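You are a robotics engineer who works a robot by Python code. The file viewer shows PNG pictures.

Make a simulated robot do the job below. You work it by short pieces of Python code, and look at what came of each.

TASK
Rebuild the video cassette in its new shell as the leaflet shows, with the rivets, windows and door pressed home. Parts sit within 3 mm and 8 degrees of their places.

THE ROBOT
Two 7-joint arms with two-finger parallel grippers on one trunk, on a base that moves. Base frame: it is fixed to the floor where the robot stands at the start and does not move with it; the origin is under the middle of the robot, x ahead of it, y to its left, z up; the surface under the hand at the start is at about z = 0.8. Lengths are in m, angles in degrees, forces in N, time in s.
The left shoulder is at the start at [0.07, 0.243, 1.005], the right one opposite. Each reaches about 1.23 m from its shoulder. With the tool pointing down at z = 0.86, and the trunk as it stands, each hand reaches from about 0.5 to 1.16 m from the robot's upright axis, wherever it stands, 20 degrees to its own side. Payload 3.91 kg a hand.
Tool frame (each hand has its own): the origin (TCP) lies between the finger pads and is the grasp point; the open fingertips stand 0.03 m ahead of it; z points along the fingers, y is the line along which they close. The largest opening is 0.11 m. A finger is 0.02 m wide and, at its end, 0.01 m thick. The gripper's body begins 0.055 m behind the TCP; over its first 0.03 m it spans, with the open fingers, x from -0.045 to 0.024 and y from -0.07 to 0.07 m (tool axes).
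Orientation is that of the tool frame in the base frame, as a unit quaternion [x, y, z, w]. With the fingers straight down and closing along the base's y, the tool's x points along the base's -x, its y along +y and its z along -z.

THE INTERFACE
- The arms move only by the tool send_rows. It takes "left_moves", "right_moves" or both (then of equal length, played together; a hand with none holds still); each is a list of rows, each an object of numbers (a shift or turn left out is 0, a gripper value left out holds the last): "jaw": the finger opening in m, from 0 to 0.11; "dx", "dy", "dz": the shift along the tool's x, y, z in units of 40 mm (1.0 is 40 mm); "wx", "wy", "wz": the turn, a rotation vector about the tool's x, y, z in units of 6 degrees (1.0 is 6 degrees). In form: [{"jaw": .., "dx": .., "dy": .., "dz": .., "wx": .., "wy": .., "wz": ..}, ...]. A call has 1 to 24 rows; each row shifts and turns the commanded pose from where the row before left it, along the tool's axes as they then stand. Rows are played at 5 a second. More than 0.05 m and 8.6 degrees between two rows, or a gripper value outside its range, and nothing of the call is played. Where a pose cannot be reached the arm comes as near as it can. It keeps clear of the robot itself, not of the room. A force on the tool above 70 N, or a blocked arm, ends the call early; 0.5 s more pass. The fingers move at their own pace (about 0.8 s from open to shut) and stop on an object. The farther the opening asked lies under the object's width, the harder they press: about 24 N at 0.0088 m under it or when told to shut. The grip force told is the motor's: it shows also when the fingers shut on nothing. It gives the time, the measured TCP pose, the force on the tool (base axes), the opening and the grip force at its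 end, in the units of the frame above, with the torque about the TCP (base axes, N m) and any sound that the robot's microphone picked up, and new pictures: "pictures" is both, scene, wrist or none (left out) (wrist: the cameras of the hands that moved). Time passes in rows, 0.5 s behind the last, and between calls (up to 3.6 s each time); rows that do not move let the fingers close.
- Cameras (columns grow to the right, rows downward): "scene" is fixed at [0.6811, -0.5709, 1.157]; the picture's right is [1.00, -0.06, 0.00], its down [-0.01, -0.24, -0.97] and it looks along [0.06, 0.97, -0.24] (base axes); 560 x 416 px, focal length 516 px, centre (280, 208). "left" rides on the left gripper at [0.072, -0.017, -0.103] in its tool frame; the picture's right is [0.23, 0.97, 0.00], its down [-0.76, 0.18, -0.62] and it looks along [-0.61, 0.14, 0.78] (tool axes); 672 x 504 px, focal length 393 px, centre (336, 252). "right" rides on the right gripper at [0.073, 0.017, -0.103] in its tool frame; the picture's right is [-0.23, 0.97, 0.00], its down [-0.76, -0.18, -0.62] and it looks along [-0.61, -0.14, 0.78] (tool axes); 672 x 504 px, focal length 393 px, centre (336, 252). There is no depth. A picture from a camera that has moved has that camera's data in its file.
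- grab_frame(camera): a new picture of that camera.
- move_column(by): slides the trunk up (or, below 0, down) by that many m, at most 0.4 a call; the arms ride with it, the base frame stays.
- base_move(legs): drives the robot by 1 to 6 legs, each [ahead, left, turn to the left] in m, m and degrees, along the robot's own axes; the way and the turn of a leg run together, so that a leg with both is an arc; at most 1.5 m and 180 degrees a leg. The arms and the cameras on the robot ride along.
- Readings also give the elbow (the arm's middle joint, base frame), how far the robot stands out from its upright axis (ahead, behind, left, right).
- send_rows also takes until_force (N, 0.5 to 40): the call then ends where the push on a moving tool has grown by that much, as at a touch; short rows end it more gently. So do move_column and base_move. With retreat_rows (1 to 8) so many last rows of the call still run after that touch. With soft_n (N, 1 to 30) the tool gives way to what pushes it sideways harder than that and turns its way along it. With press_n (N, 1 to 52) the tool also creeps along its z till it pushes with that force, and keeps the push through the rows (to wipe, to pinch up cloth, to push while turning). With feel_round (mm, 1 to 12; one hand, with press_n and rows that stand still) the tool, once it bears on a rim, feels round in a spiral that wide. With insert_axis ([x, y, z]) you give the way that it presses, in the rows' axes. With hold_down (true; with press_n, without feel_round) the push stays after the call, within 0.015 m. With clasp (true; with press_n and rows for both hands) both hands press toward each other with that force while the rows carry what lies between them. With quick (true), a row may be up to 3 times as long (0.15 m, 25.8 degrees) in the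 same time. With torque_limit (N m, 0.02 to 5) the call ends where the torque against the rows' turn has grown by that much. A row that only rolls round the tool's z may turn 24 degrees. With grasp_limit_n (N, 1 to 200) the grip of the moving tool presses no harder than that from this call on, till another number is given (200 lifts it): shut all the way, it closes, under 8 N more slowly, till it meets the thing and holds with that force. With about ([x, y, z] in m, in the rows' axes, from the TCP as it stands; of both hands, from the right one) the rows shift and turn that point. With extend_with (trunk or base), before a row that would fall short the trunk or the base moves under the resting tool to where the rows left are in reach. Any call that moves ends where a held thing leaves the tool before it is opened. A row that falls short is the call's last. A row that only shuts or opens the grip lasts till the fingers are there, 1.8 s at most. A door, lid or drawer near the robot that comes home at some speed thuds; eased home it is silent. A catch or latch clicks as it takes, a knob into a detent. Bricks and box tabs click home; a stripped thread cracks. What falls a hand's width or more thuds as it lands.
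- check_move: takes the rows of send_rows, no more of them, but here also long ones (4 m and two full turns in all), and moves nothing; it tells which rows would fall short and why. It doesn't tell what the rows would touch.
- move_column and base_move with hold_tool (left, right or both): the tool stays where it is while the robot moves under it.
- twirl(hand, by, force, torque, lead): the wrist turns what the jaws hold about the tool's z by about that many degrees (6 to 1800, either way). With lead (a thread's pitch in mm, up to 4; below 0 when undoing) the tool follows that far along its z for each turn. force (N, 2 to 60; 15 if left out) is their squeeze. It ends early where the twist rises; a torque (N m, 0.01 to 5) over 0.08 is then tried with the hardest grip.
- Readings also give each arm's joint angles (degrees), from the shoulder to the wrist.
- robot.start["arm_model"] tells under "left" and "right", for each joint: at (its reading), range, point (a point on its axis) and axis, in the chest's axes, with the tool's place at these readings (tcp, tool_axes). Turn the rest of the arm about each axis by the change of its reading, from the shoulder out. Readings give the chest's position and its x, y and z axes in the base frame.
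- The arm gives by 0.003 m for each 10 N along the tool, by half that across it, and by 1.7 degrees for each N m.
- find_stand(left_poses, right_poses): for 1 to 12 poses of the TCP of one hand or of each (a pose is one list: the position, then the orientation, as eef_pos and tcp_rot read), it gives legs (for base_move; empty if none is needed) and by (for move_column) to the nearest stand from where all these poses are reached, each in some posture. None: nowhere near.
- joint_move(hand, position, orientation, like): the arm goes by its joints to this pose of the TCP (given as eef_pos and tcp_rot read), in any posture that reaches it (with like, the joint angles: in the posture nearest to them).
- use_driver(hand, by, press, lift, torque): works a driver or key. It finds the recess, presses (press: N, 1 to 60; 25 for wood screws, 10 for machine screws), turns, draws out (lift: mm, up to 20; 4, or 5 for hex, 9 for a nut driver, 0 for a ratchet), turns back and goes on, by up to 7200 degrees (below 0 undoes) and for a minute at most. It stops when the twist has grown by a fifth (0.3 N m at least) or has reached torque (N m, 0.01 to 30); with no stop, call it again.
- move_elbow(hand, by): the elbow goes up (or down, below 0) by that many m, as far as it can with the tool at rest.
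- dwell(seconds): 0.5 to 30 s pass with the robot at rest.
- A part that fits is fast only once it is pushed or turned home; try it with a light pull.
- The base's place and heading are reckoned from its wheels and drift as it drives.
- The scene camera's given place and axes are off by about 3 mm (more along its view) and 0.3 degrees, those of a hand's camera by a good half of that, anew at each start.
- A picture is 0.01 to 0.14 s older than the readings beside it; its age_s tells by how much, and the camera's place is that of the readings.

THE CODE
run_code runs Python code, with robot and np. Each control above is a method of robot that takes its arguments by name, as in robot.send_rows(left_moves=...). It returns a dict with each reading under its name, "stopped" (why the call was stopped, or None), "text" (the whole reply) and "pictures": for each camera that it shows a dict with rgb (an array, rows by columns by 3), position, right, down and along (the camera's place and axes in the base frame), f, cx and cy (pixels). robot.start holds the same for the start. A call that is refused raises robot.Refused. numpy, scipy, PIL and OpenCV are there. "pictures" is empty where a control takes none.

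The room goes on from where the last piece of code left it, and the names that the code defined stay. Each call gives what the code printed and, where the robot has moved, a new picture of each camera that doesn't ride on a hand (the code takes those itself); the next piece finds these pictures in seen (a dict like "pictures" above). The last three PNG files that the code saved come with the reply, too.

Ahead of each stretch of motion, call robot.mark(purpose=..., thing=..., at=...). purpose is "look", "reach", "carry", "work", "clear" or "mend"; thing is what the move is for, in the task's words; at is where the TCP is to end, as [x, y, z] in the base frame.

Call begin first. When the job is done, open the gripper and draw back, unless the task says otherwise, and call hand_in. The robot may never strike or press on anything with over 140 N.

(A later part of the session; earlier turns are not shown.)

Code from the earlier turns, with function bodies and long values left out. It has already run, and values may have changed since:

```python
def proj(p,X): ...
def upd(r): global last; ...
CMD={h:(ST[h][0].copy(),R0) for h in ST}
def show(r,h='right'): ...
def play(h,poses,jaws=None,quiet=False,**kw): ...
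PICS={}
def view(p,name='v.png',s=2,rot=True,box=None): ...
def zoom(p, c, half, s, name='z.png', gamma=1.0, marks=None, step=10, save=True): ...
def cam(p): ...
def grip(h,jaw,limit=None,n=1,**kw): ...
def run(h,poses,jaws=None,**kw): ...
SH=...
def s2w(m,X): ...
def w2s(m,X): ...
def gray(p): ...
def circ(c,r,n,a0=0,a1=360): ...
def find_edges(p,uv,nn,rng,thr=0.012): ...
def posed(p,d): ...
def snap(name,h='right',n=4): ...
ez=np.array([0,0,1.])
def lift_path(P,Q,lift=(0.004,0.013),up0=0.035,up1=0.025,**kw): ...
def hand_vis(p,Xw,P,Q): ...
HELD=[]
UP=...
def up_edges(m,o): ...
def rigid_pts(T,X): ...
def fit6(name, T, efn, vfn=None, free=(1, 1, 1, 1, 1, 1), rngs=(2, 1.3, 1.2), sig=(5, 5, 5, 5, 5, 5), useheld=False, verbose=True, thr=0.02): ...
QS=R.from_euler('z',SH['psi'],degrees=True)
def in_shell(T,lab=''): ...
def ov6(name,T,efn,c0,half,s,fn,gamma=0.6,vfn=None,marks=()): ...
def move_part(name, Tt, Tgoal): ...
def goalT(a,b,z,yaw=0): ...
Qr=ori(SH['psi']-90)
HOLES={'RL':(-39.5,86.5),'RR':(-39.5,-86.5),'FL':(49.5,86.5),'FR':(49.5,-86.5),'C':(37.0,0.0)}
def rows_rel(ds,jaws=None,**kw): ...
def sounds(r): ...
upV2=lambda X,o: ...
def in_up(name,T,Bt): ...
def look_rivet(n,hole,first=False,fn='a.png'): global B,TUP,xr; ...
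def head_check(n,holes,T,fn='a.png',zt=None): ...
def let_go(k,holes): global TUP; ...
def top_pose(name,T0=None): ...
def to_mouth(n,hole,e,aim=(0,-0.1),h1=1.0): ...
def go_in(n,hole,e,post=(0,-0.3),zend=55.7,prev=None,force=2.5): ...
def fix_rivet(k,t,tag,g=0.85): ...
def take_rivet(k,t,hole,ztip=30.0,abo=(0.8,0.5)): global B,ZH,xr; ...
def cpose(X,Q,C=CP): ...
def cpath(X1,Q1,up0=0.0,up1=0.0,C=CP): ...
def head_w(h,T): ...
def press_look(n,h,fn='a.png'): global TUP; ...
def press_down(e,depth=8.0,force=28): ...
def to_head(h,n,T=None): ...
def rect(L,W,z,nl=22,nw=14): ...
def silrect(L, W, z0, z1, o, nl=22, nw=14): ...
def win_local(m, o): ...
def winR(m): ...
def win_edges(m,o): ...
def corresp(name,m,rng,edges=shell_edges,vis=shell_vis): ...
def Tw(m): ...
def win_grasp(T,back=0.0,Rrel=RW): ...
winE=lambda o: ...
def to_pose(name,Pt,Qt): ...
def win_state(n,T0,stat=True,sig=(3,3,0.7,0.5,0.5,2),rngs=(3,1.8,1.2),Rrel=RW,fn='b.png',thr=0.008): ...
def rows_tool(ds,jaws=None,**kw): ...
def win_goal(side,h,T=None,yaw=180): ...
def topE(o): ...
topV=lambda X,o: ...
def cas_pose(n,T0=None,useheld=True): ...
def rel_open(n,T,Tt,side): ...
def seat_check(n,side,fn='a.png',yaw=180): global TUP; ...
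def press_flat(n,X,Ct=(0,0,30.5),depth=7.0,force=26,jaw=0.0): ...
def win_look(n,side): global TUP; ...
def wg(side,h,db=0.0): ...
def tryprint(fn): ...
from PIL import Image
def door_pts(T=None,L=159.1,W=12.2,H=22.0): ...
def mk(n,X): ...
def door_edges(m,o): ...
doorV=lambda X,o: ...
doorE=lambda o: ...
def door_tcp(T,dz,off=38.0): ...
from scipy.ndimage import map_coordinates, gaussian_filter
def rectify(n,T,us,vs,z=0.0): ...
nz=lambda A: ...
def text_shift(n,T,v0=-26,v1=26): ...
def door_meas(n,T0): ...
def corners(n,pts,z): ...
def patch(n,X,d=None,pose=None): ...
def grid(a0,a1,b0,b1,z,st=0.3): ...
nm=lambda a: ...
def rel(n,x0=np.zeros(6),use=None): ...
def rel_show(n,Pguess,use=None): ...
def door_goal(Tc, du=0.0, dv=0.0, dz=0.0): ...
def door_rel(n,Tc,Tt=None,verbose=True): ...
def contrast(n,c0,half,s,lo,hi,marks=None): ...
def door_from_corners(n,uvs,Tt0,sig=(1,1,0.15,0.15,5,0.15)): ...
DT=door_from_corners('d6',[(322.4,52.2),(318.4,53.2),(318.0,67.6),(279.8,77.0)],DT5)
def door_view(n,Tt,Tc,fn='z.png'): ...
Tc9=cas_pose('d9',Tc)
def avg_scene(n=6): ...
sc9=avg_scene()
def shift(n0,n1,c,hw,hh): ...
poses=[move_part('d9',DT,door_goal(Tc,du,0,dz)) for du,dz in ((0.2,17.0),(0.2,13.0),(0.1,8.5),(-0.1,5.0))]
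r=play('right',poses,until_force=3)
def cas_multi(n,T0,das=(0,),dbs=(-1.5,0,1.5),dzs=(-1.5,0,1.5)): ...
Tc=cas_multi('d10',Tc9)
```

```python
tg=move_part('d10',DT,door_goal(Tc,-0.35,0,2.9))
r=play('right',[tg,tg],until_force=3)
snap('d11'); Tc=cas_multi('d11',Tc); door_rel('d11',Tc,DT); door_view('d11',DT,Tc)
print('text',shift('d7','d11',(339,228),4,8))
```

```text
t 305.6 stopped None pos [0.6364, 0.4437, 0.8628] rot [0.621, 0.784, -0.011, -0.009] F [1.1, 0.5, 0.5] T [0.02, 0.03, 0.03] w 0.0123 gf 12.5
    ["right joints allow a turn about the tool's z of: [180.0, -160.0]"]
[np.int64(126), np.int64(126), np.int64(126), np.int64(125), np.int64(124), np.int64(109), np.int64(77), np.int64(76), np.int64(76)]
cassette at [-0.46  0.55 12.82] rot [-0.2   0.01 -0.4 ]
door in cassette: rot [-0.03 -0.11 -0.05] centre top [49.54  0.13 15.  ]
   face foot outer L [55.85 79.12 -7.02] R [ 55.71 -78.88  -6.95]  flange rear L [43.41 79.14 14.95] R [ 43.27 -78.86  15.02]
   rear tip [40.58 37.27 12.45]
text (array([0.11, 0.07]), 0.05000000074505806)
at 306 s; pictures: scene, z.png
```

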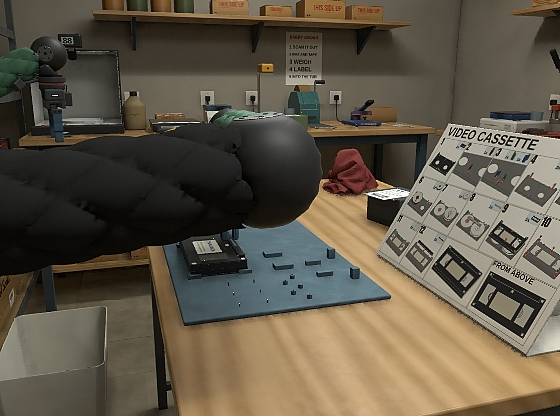

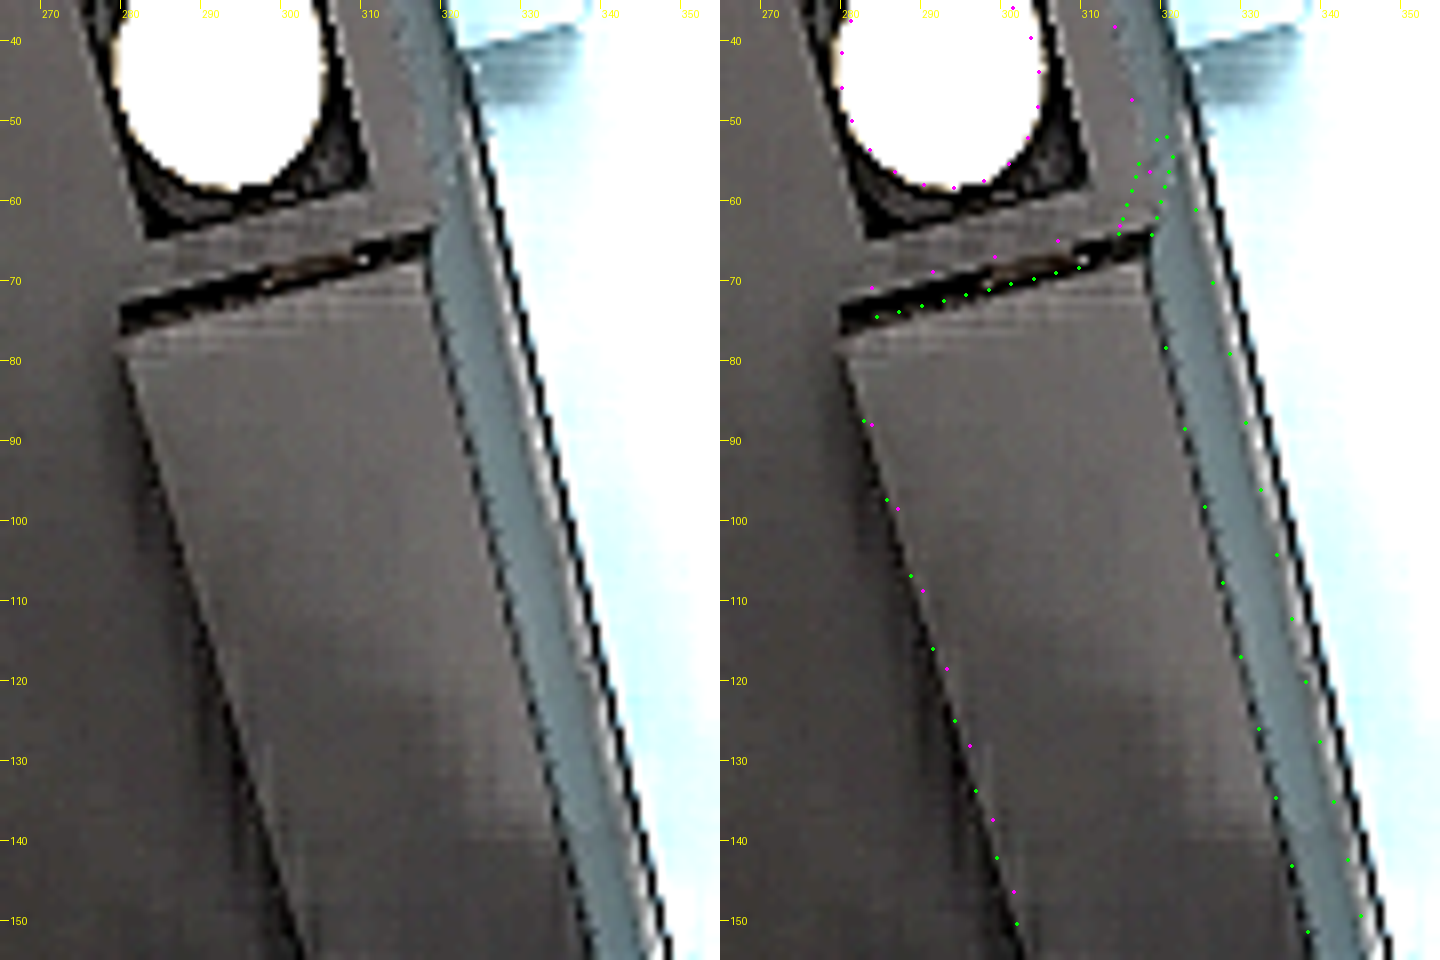

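```python
def on_plane(n,Tc,uv,z):
    c=cam(PICS[n]); d=c['along']+c['right']*(uv[0]-c['cx'])/c['f']+c['down']*(uv[1]-c['cy'])/c['f']
    o=Tc[1].inv().apply(c['position']-Tc[0])*1000; d=Tc[1].inv().apply(d); return o+d*(z-o[2])/d[2]
print('notch corner',on_plane('d11',Tc,(279.7,73.2),12).round(2),'ear front',on_plane('d11',Tc,(319.6,63.3),12).round(2))
print('flange rear',on_plane('d11',Tc,(279.8,77.2),15).round(2),'flange front',on_plane('d11',Tc,(318.1,67.4),15).round(2))
print('floor edge',on_plane('d11',Tc,(336.3,100),-12.8).round(2),on_plane('d11',Tc,(336.3,100),-10.4).round(2))
print('d9 notch corner',on_plane('d8',cas_pose('d8'),(283.2,59.2),12).round(2))
print(UP)
```

```text
notch corner [43.12 79.7  12.  ] ear front [56.23 79.68 12.  ]
flange rear [43.43 79.2  15.  ] flange front [55.85 79.29 15.  ]
floor edge [ 56.26  60.2  -12.8 ] [ 56.5   60.92 -10.4 ]
d8 n 163 med 0.16 x [-0.04 -0.01 -0.08  0.03  0.04 -0.01]
  cassette at [-0.8   0.54 12.32] rot [ 0.03  0.04 -0.08]
d9 notch corner [43.18 80.05 12.  ]
{'cx': np.float64(726.0684337321181), 'cy': np.float64(451.0782405471468), 'psi': np.float64(195.1017236515134), 'z0': np.float64(807.395564247753), 'Ht': np.float64(12.03302924703518), 'Ar': np.float64(-46.154237033050386), 'Af': np.float64(56.46248773413344), 'An': np.float64(43.059190081653675), 'Bn': np.float64(80.03351343011698), 'L2': 93.5, 'w0': np.float64(-24.728964907453904), 'w1': np.float64(25.04681034723897), 'v0': np.float64(49.29757775499815), 'v1': np.float64(78.98622833086003), 'l0': np.float64(-25.9141022073428), 'l1': np.float64(20.150542432357344), 'lb': np.float64(38.986108674597226), 'Apr': -39.4, 'Apf': 49.5, 'Bp': np.float64(86.50622924600982), 'Apc': np.float64(37.05803111611456), 'zh': np.float64(9.216628503105023), 'rh': np.float64(1.8753102824190684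), 'sq': 4.6, 'tt': 2.0, 'nobottom': True}
at 306 s; pictures: none, as the robot has not moved
```

```python
r=rows_rel([(0.4,-0.1,-0.1)])
snap('d12'); Tc=cas_multi('d12',Tc); door_rel('d12',Tc,DT); door_view('d12',DT,Tc)
```

```text
t 305.9 stopped None pos [0.6362, 0.4437, 0.8628] rot [0.621, 0.784, -0.012, -0.008] F [0.2, 0.5, 0.8] T [0.01, 0.02, 0.02] w 0.0123 gf 12.2
    ["right joints allow a turn about the tool's z of: [180.0, -160.0]"]
[np.int64(121), np.int64(121), np.int64(121), np.int64(121), np.int64(121), np.int64(108), np.int64(107), np.int64(107), np.int64(72)]
cassette at [-0.67  0.34 12.71] rot [-0.09  0.03 -0.47]
door in cassette: rot [-0.23 -0.12  0.03] centre top [49.55  0.4  15.16]
   face foot outer L [55.76 79.32 -7.14] R [ 55.84 -78.68  -6.51]  flange rear L [43.31 79.4  14.83] R [ 43.39 -78.6   15.47]
   rear tip [40.54 37.51 12.48]
at 306 s; pictures: scene, z.png
```

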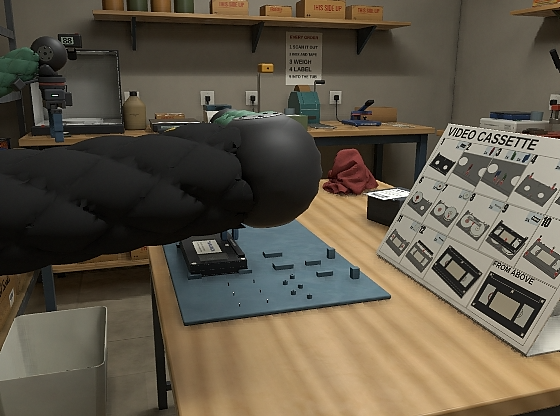

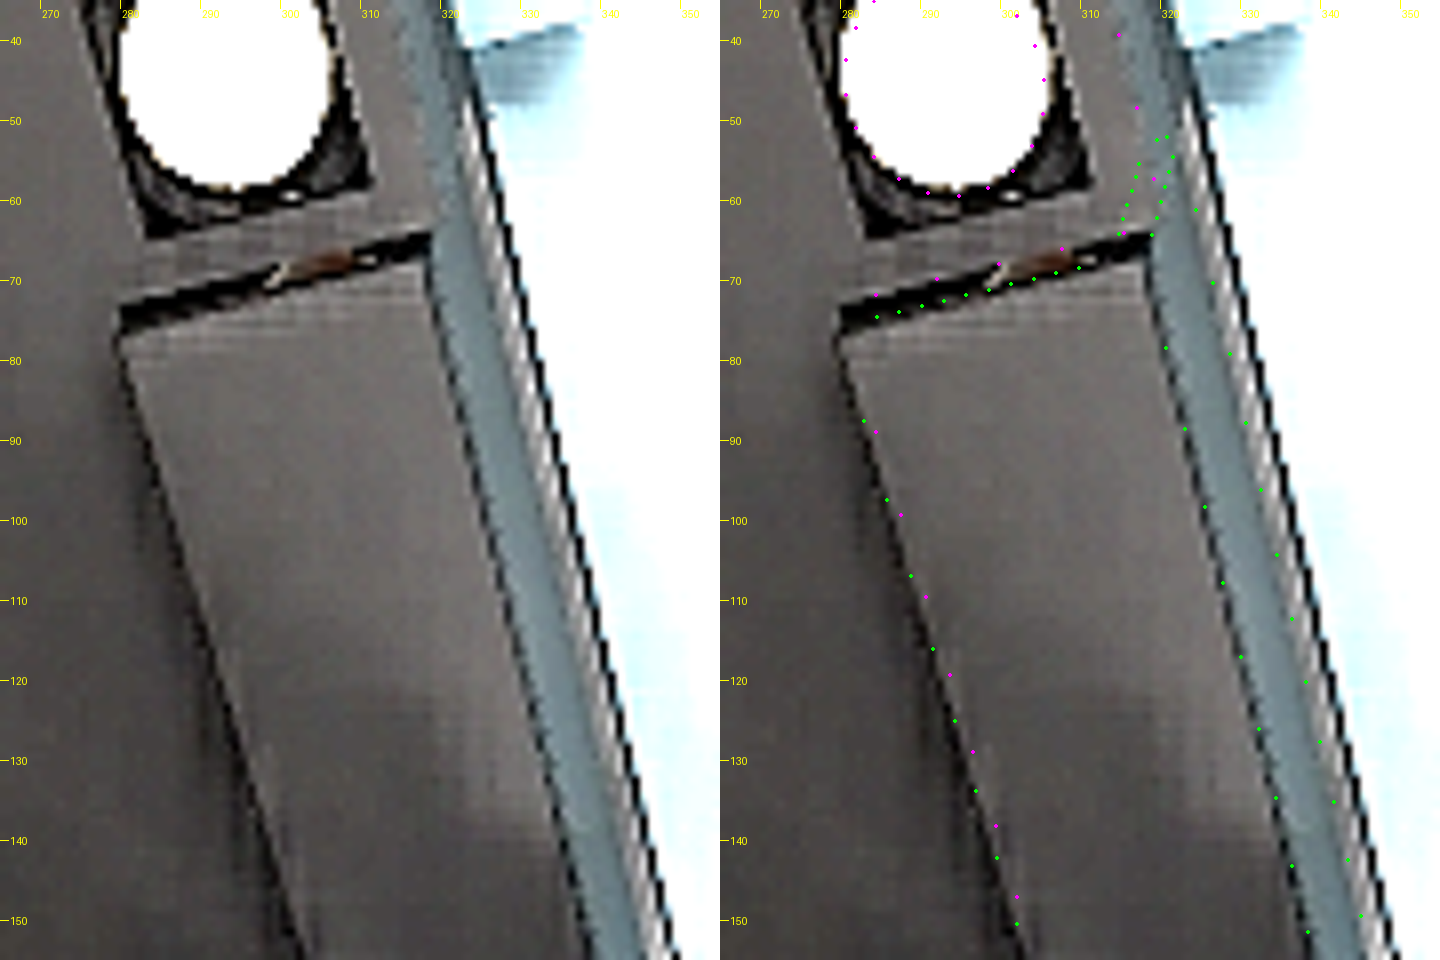

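```python
r=rows_rel([(0.5,-0.25,0.0)]*2)
snap('d13'); Tc=cas_multi('d13',Tc); door_rel('d13',Tc,DT); door_view('d13',DT,Tc)
```

```text
t 306.4 stopped None pos [0.6363, 0.4436, 0.8628] rot [0.62, 0.785, -0.012, -0.01] F [0.6, 2.6, 2.2] T [0.01, 0.03, 0.0] w 0.0123 gf 12.9
    ["right joints allow a turn about the tool's z of: [180.0, -160.0]"]
[np.int64(123), np.int64(123), np.int64(106), np.int64(105), np.int64(105), np.int64(105), np.int64(105), np.int64(104), np.int64(72)]
cassette at [-0.67  0.28 12.69] rot [-0.02  0.08 -0.45]
door in cassette: rot [-0.18 -0.09  0.08] centre top [49.6   0.4  15.17]
   face foot outer L [55.72 79.34 -7.07] R [ 55.95 -78.66  -6.58]  flange rear L [43.29 79.39 14.91] R [ 43.52 -78.61  15.4 ]
   rear tip [40.56 37.51 12.52]
at 306 s; pictures: scene, z.png
```

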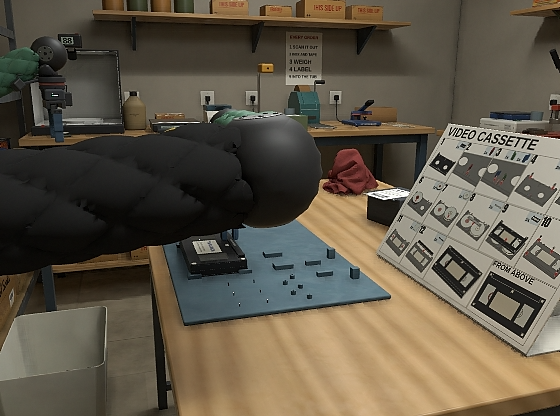

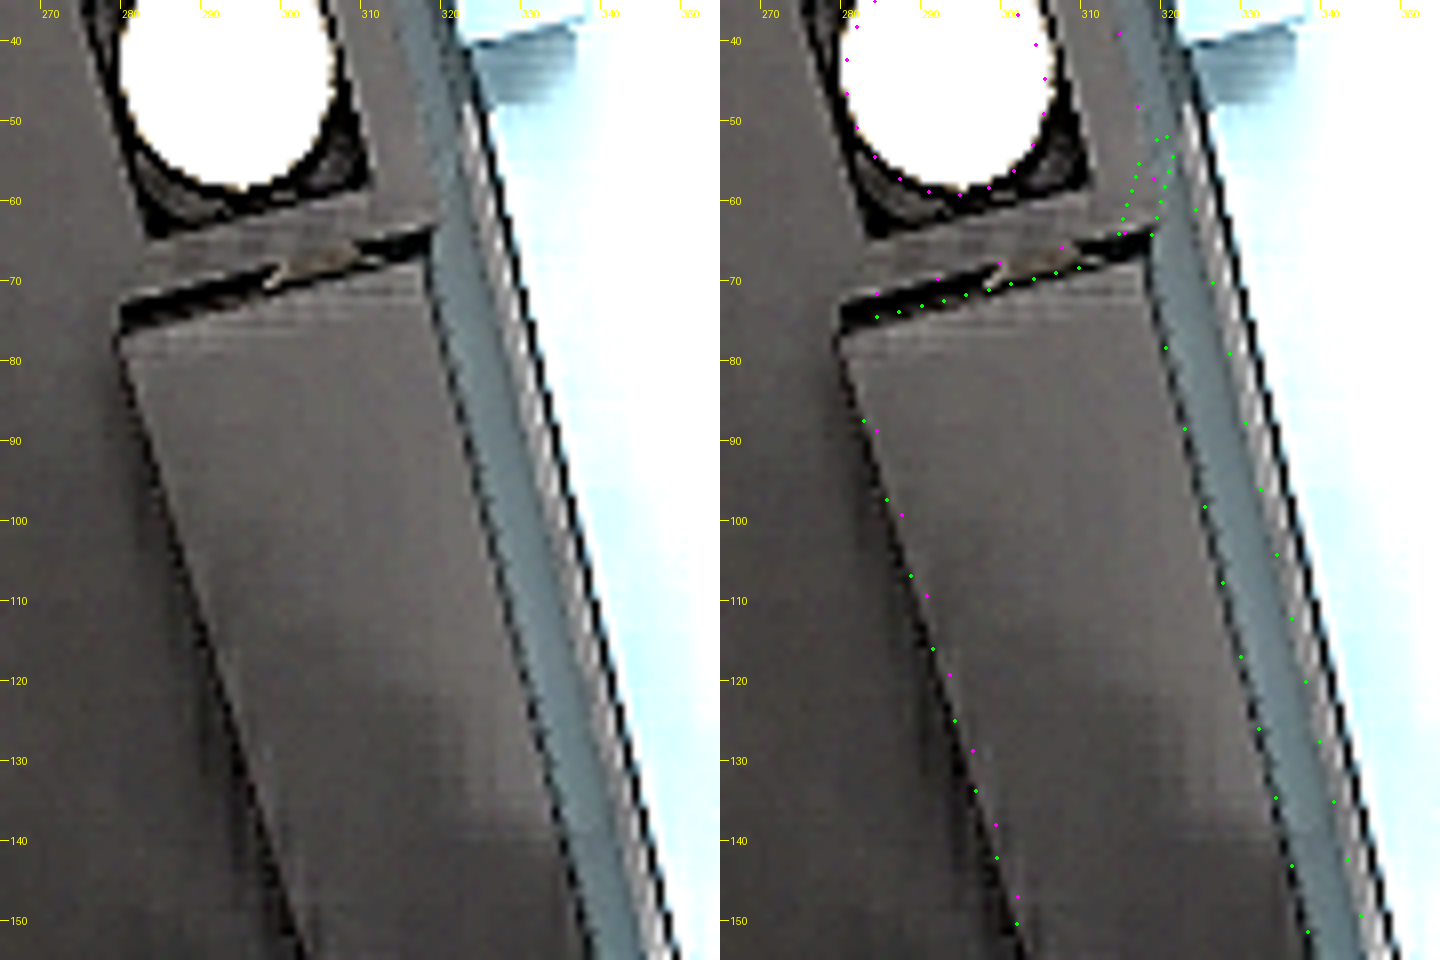

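```python
robot.mark(purpose='clear',thing='door',at=(CMD['right'][0]+ez*0.005).round(4).tolist())
r=grip('right',0.018,limit=200); print(sounds(r))
HELD.clear()
snap('d14'); Tc=cas_multi('d14',Tc); door_view('d14',DT,Tc); view(PICS['d14'],'v.png')
```

```text
t 307.0 stopped None pos [0.6367, 0.4433, 0.8624] rot [0.621, 0.784, -0.012, -0.01] F [-0.2, 0.7, 2.2] T [0.04, 0.03, 0.0] w 0.0184 gf 0.2
    ["right joints allow a turn about the tool's z of: [180.0, -160.0]"]
[]
[np.int64(141), np.int64(140), np.int64(140), np.int64(140), np.int64(140), np.int64(123), np.int64(123), np.int64(100), np.int64(95)]
cassette at [-0.63  0.14 12.17] rot [ 0.14  0.03 -0.32]
at 307 s; pictures: scene, z.png, v.png
```

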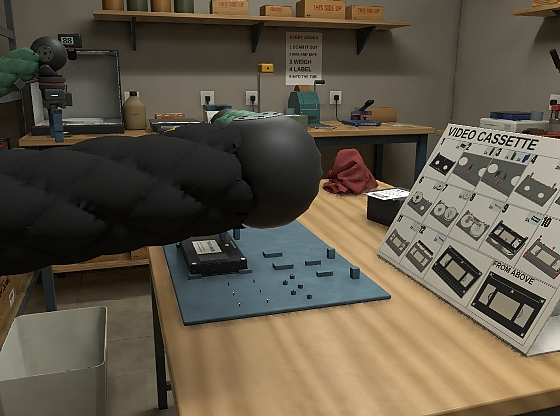

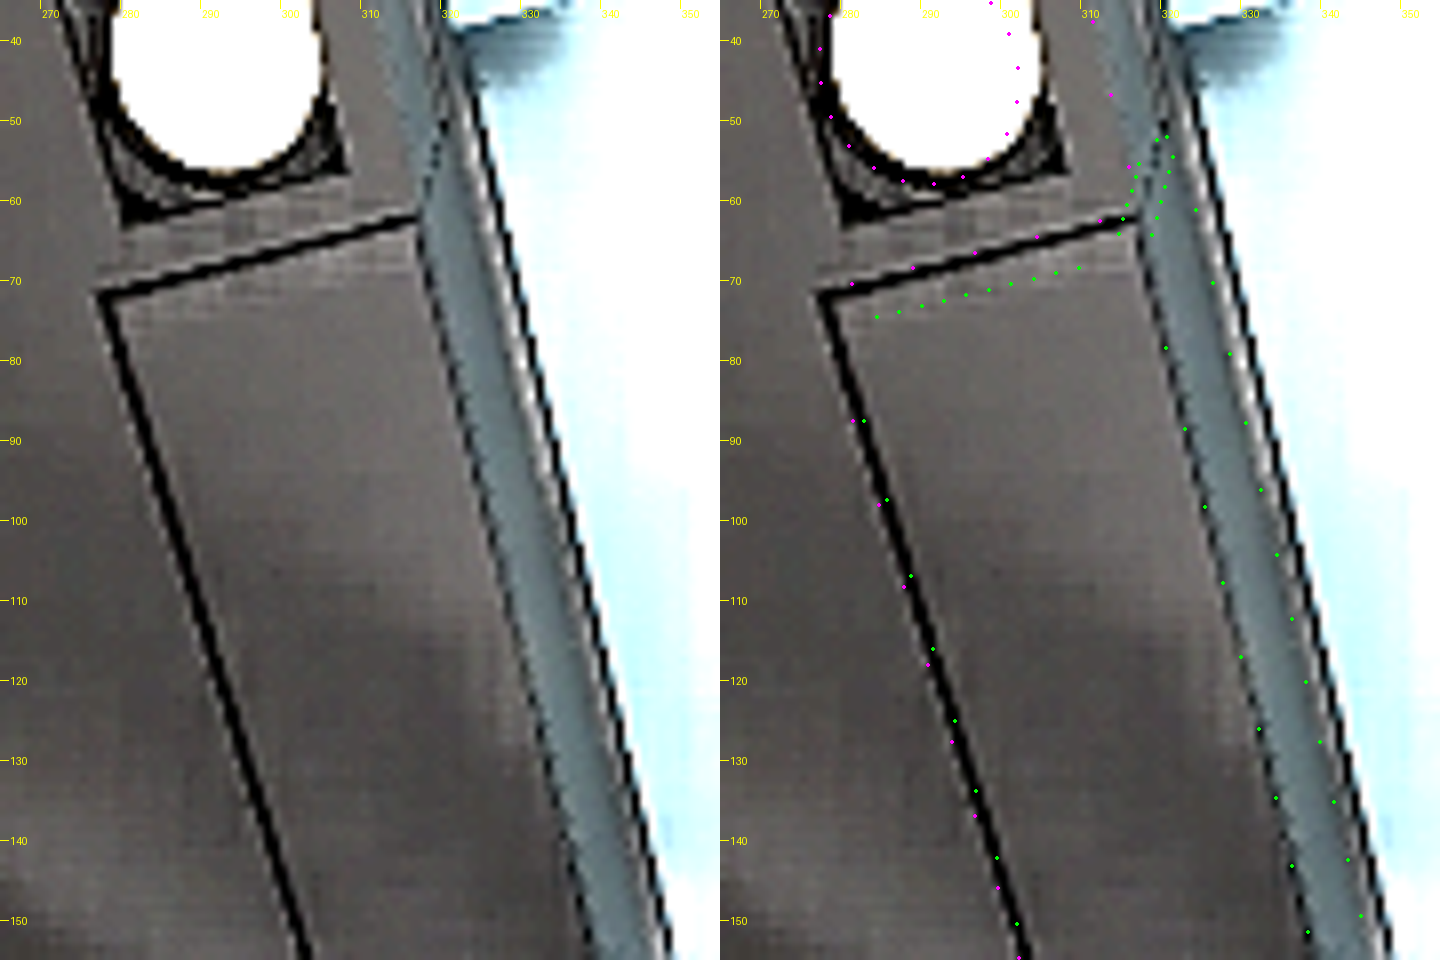

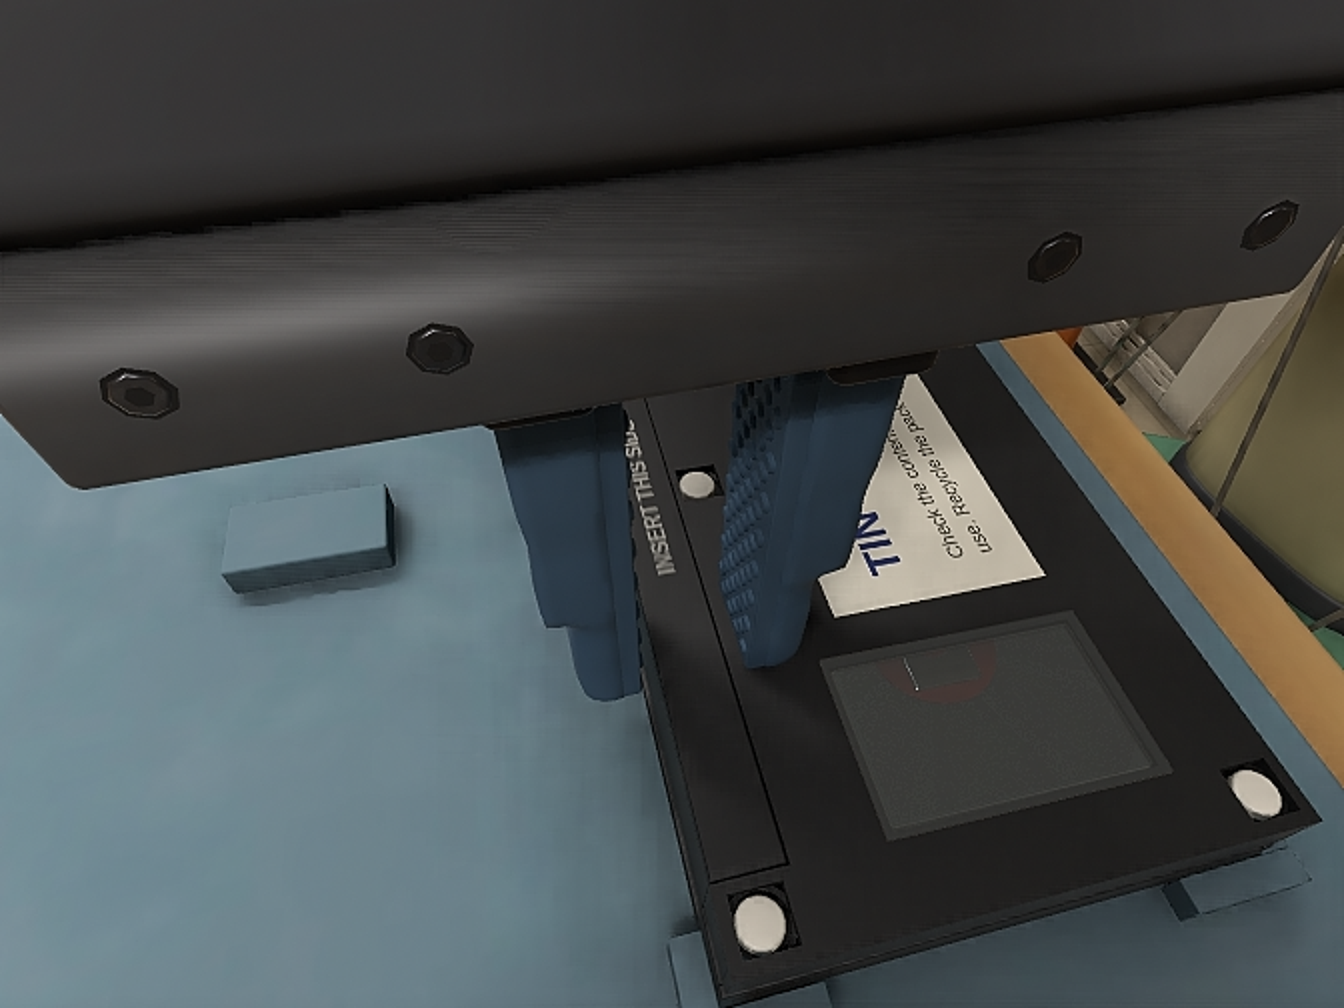

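```python
print(HOLES)
def split_fit(n,Tc):
    upE=lambda o:up_edges(UP,o)
    Tu=fit6(n,Tc,upE,topV,free=(1,1,1,0,0,1),rngs=(2,1.3,1.2),useheld=True,sig=(5,5,0.5,1,1,2)); in_shell(Tu,' upper')
    for h in HOLES:
        e=lambda o:circ(HOLES[h]+(11.95,),3.95,28)
        X=rigid_pts(Tu,np.array([HOLES[h]+(12,)]))
        if hand_vis(PICS[n],X,*PICS[n]['pose']).all():
            T=fit6(n,Tu,e,None,free=(1,1,0,0,0,0),rngs=(4,2.5,1.5),verbose=False,thr=0.08); print('  rivet',h,'vs upper',(Tu[1].inv().apply(T[0]-Tu[0])*1000).round(2))
    return Tu
for n in ('d6','d13','d14'):
    Tu=split_fit(n,cas_multi(n,Tc))
print('notch corner',on_plane('d14',Tu,(277.0,71.0),12).round(2),'door rear corner',on_plane('d14',Tu,(279.6,72.6),11.8).round(2),'door front corner',on_plane('d14',Tu,(317.4,62.8),11.8).round(2))
a=contrast('d14',(310,60),(45,60),8,12,90); b=contrast('d13',(310,60),(45,60),8,12,90)
W=Image.new('RGB',(a.width*2,a.height)); W.paste(b,(0,0)); W.paste(a,(a.width,0)); W.save('z.png')
```

```text
{'RL': (-39.5, 86.5), 'RR': (-39.5, -86.5), 'FL': (49.5, 86.5), 'FR': (49.5, -86.5), 'C': (37.0, 0.0)}
[np.int64(135), np.int64(135), np.int64(135), np.int64(135), np.int64(135), np.int64(82), np.int64(80), np.int64(71), np.int64(70)]
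cassette at [-0.94  0.82 13.48] rot [ 0.06  0.06 -0.13]
d6 n 136 med 0.12 x [-0.13 -0.05 -0.18  0.04]
 upper at [-1.07  0.77 13.3 ] rot [ 0.06  0.06 -0.08]
  rivet RL vs upper [ 0.48 -0.16  0.  ]
  rivet FL vs upper [ 0.34  0.17 -0.  ]
[np.int64(123), np.int64(106), np.int64(105), np.int64(105), np.int64(105), np.int64(104), np.int64(104), np.int64(72), np.int64(72)]
cassette at [-0.67  0.28 12.69] rot [-0.02  0.08 -0.45]
d13 n 121 med 0.15 x [-0.12 -0.07 -0.12  0.06]
 upper at [-0.79  0.2  12.57] rot [-0.02  0.08 -0.38]
  rivet RL vs upper [0.38 0.16 0.  ]
  rivet FL vs upper [0.36 0.45 0.  ]
[np.int64(141), np.int64(141), np.int64(140), np.int64(140), np.int64(139), np.int64(123), np.int64(123), np.int64(101), np.int64(100)]
cassette at [-0.63  0.14 12.17] rot [ 0.14  0.03 -0.33]
d14 n 149 med 0.1 x [ 0.01  0.01  0.03 -0.01]
 upper at [-0.62  0.15 12.2 ] rot [ 0.14  0.03 -0.34]
  rivet RL vs upper [ 1.03  0.35 -0.  ]
  rivet FL vs upper [0.78 0.49 0.  ]
  rivet C vs upper [0.66 0.51 0.  ]
notch corner [43.2 80.2 12. ] door rear corner [43.81 79.52 11.8 ] door front corner [56.27 79.61 11.8 ]
at 307 s; pictures: z.png
```

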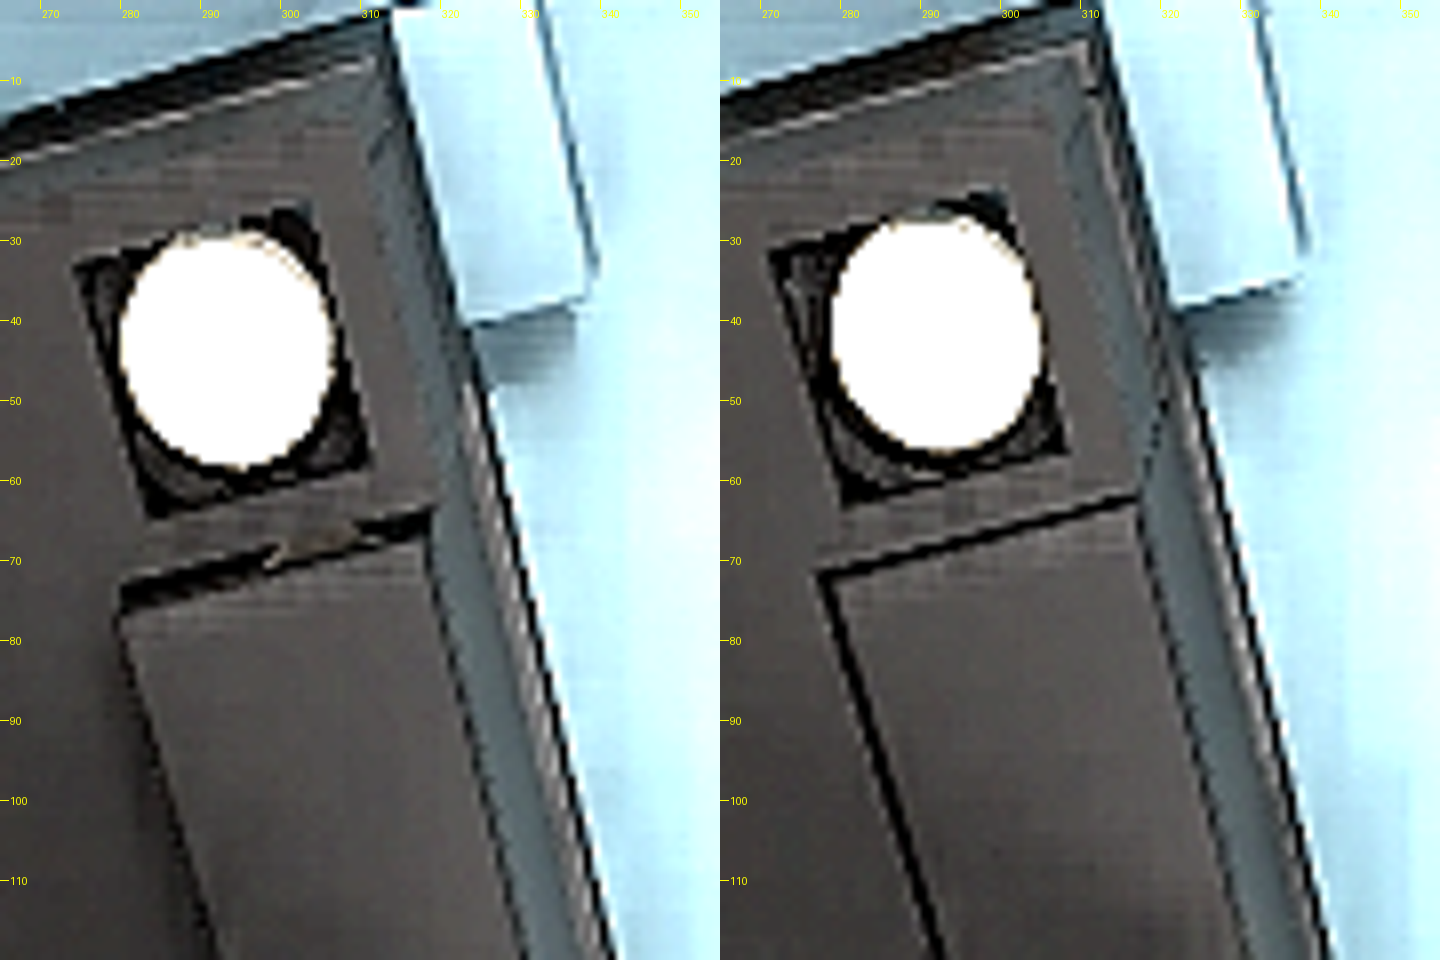

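```python
Tu14=Tu
P,Q=PICS['d14']['pose']; tip=P+Q.apply([0,-0.00025,0.0305]); Xp=rigid_pts(Tu,np.array([[55.5,0,12.0]]))[0]
d=QS.inv().apply(Xp-tip)*1000; print(d.round(2))
robot.mark(purpose='reach',thing='door',at=(P+(Xp-tip)).round(4).tolist())
r=rows_rel([(0,0,3.5),(d[0]*0.2,d[1]*0.15,7.0),(d[0]*0.6,d[1]*0.55,8.0),(d[0]*0.95,d[1]*0.92,7.0),(d[0],d[1],5.0)],[0.018,0.010,0.0,0.0,0.0])
snap('d15'); Tc=cas_multi('d15',Tu); 
P,Q=PICS['d15']['pose']; print('tip in cassette',in_up('d15',Tc,(0,-0.25,30.5)).round(2))
view(PICS['d15'],'v.png')
```

```text
[  5.3  -36.92  -0.42]
t 308.5 stopped None pos [0.6505, 0.4082, 0.8659] rot [0.621, 0.783, -0.011, -0.012] F [-0.4, 0.4, -0.4] T [0.02, 0.0, 0.01] w 0.0 gf 17.8
    ["right joints allow a turn about the tool's z of: [180.0, -160.0]"]
[np.int64(130), np.int64(130), np.int64(130), np.int64(130), np.int64(130), np.int64(130), np.int64(130), np.int64(104), np.int64(80)]
cassette at [-1.15 -0.87 13.46] rot [-0.   -0.14 -0.33]
tip in cassette [55.47  0.42 15.05]
at 308 s; pictures: scene, v.png
```

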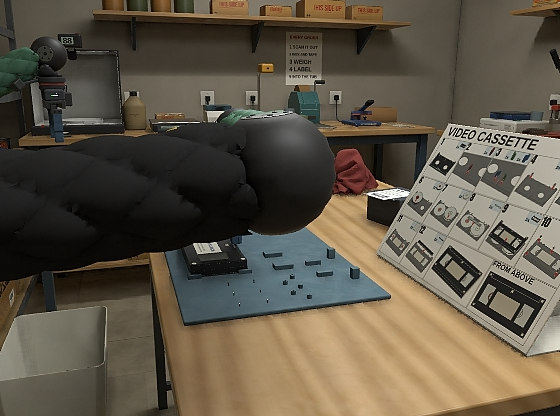

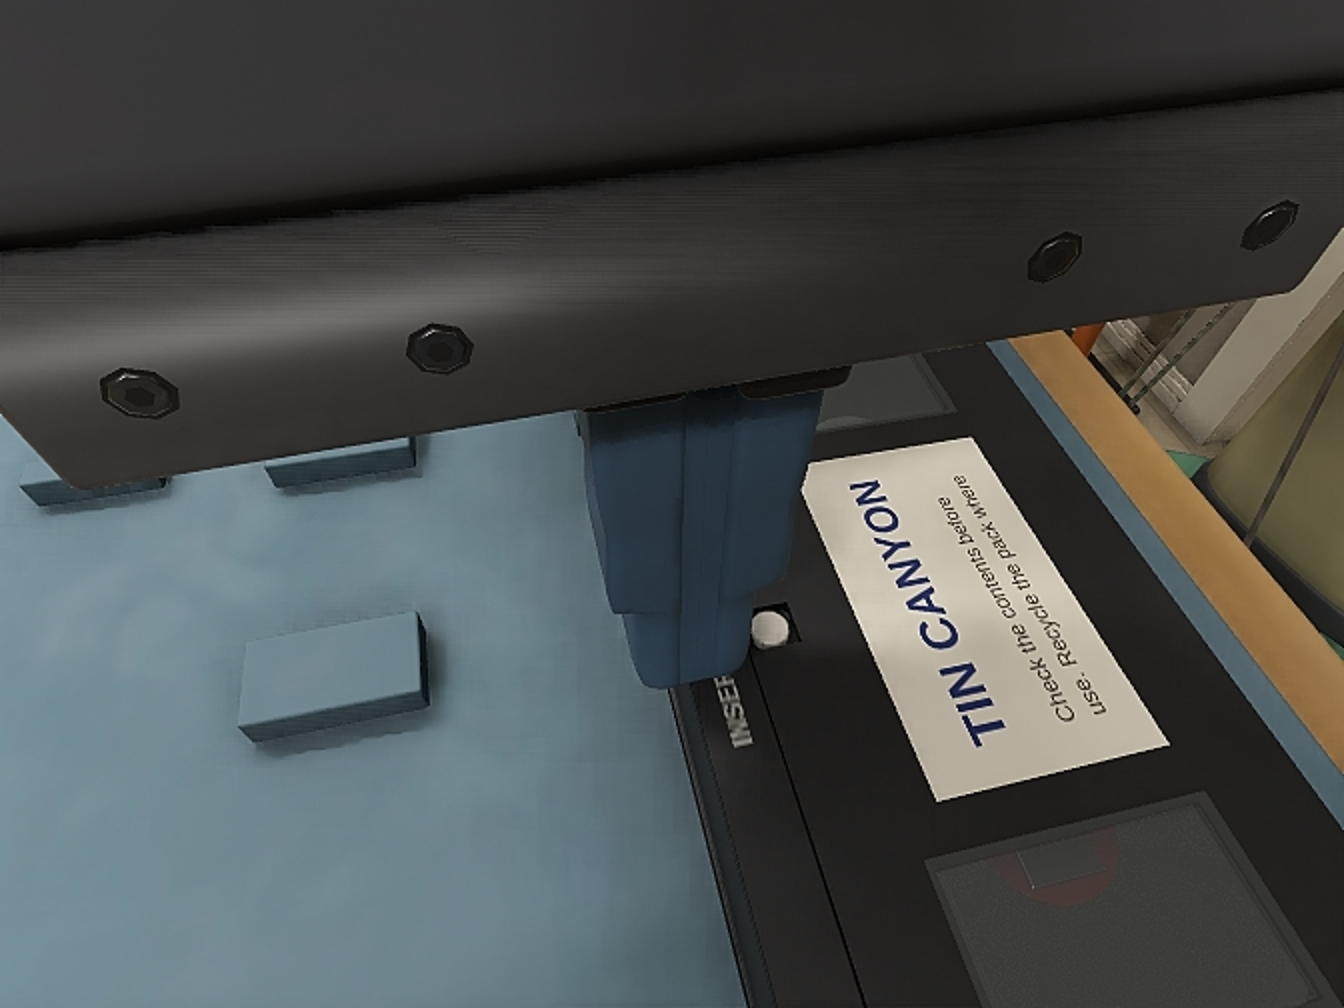

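```python
Xp=rigid_pts(Tc,np.array([[55.3,0.3,11.8]]))[0]
robot.mark(purpose='work',thing='door',at=(Xp+ez*0.0305).round(4).tolist())
r=press_flat('d15',Xp,Ct=(0,-0.25,30.5),depth=7.0,force=26)
snap('d16'); view(PICS['d16'],'v.png')
```

```text
to go [-0.16 -0.12 -3.25]
t 310.3 stopped None pos [0.6513, 0.4086, 0.8629] rot [0.621, 0.784, -0.01, -0.011] F [2.3, -1.1, 14.1] T [-0.06, -0.03, 0.02] w 0.0 gf 17.5
    ["right joints allow a turn about the tool's z of: [180.0, -160.0]", 'heard: snap']
sounds ['heard: snap'] went [ 0.8  0.4 -3. ]
at 310 s; pictures: scene, v.png
```

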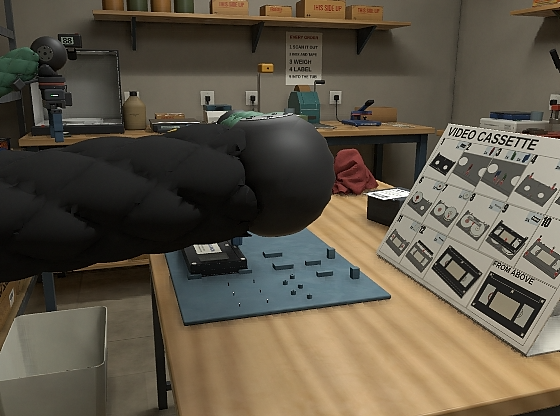

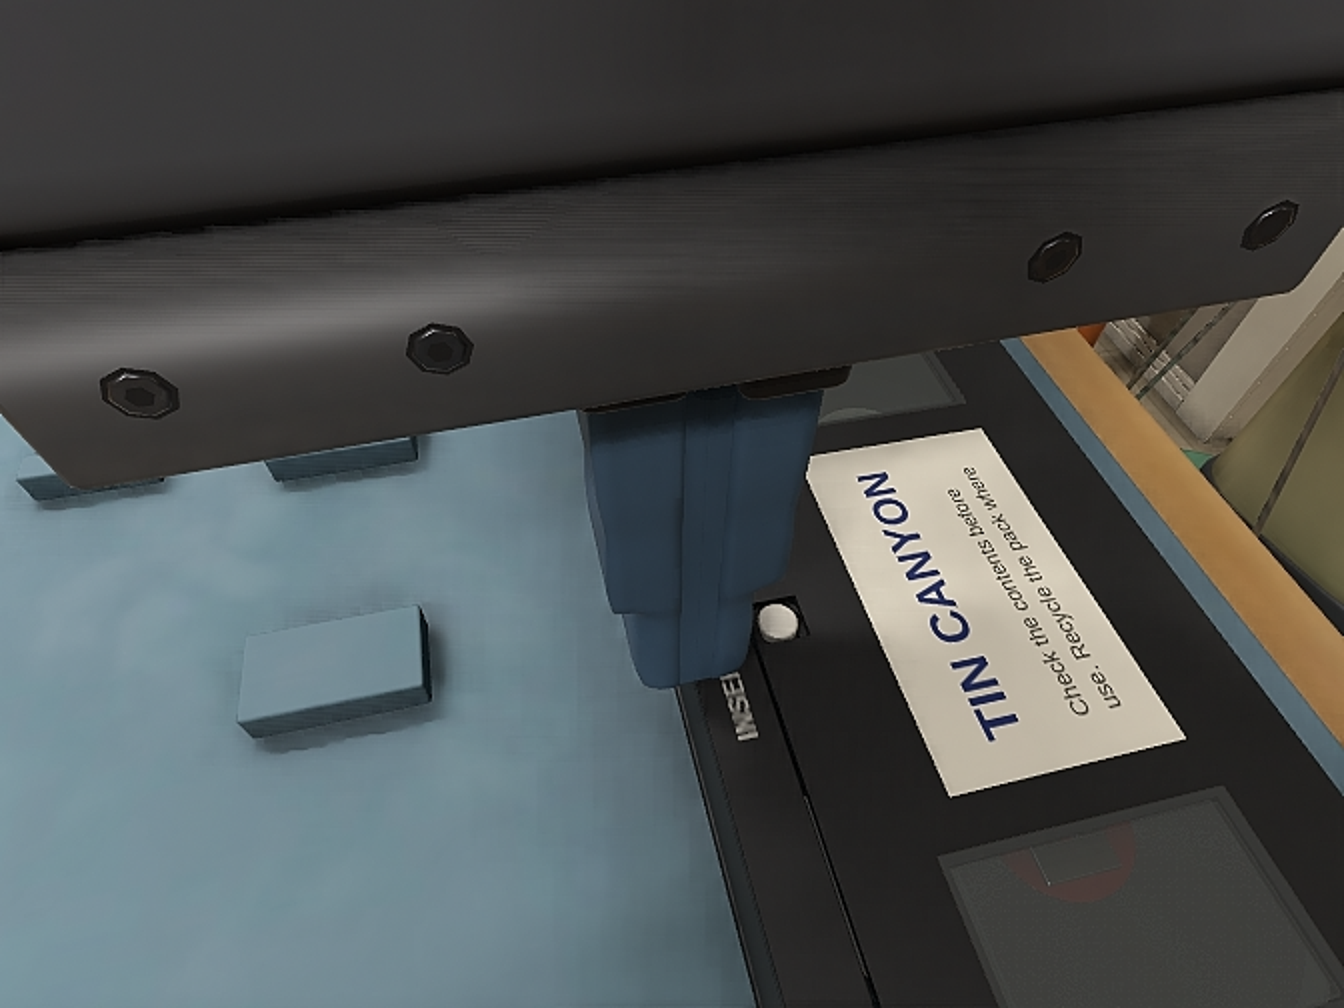

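```python
Pe=s2w(SH,[0,58,175])[0]
robot.mark(purpose='clear',thing='video cassette',at=Pe.round(4).tolist())
ps=lift_path(Pe,Qr,lift=(0.008,0.022),up0=0.06,up1=0.0)
n=len(ps); jaws=[0.0,0.0]+list(np.linspace(0.03,0.11,n-2))
print(np.array([w2s(SH,p)[0] for p,q in ps]).round(0))
r=run('right',ps,jaws); print(sounds(r))
snap('f1',n=6); view(PICS['f1'],'v.png')
scf=avg_scene(); zoom(scf,(260,260),(130,75),5,'s.png',gamma=0.6)
```

```text
[[ 55.  -1.  58.]
 [ 55.  -1.  72.]
 [ 54.  -0. 100.]
 [ 41.  14. 137.]
 [ 17.  40. 161.]
 [ -0.  58. 175.]]
t 312.0 stopped None pos [0.5844, 0.4528, 0.9818] rot [0.618, 0.786, -0.002, 0.001] F [0.3, -0.5, 0.1] T [-0.02, 0.02, -0.01] w 0.11 gf 0.0
    ["right joints allow a turn about the tool's z of: [210.0, -170.0]"]
[]
s.png origin 130 185 scale 5
at 312 s; pictures: scene, v.png, s.png
```

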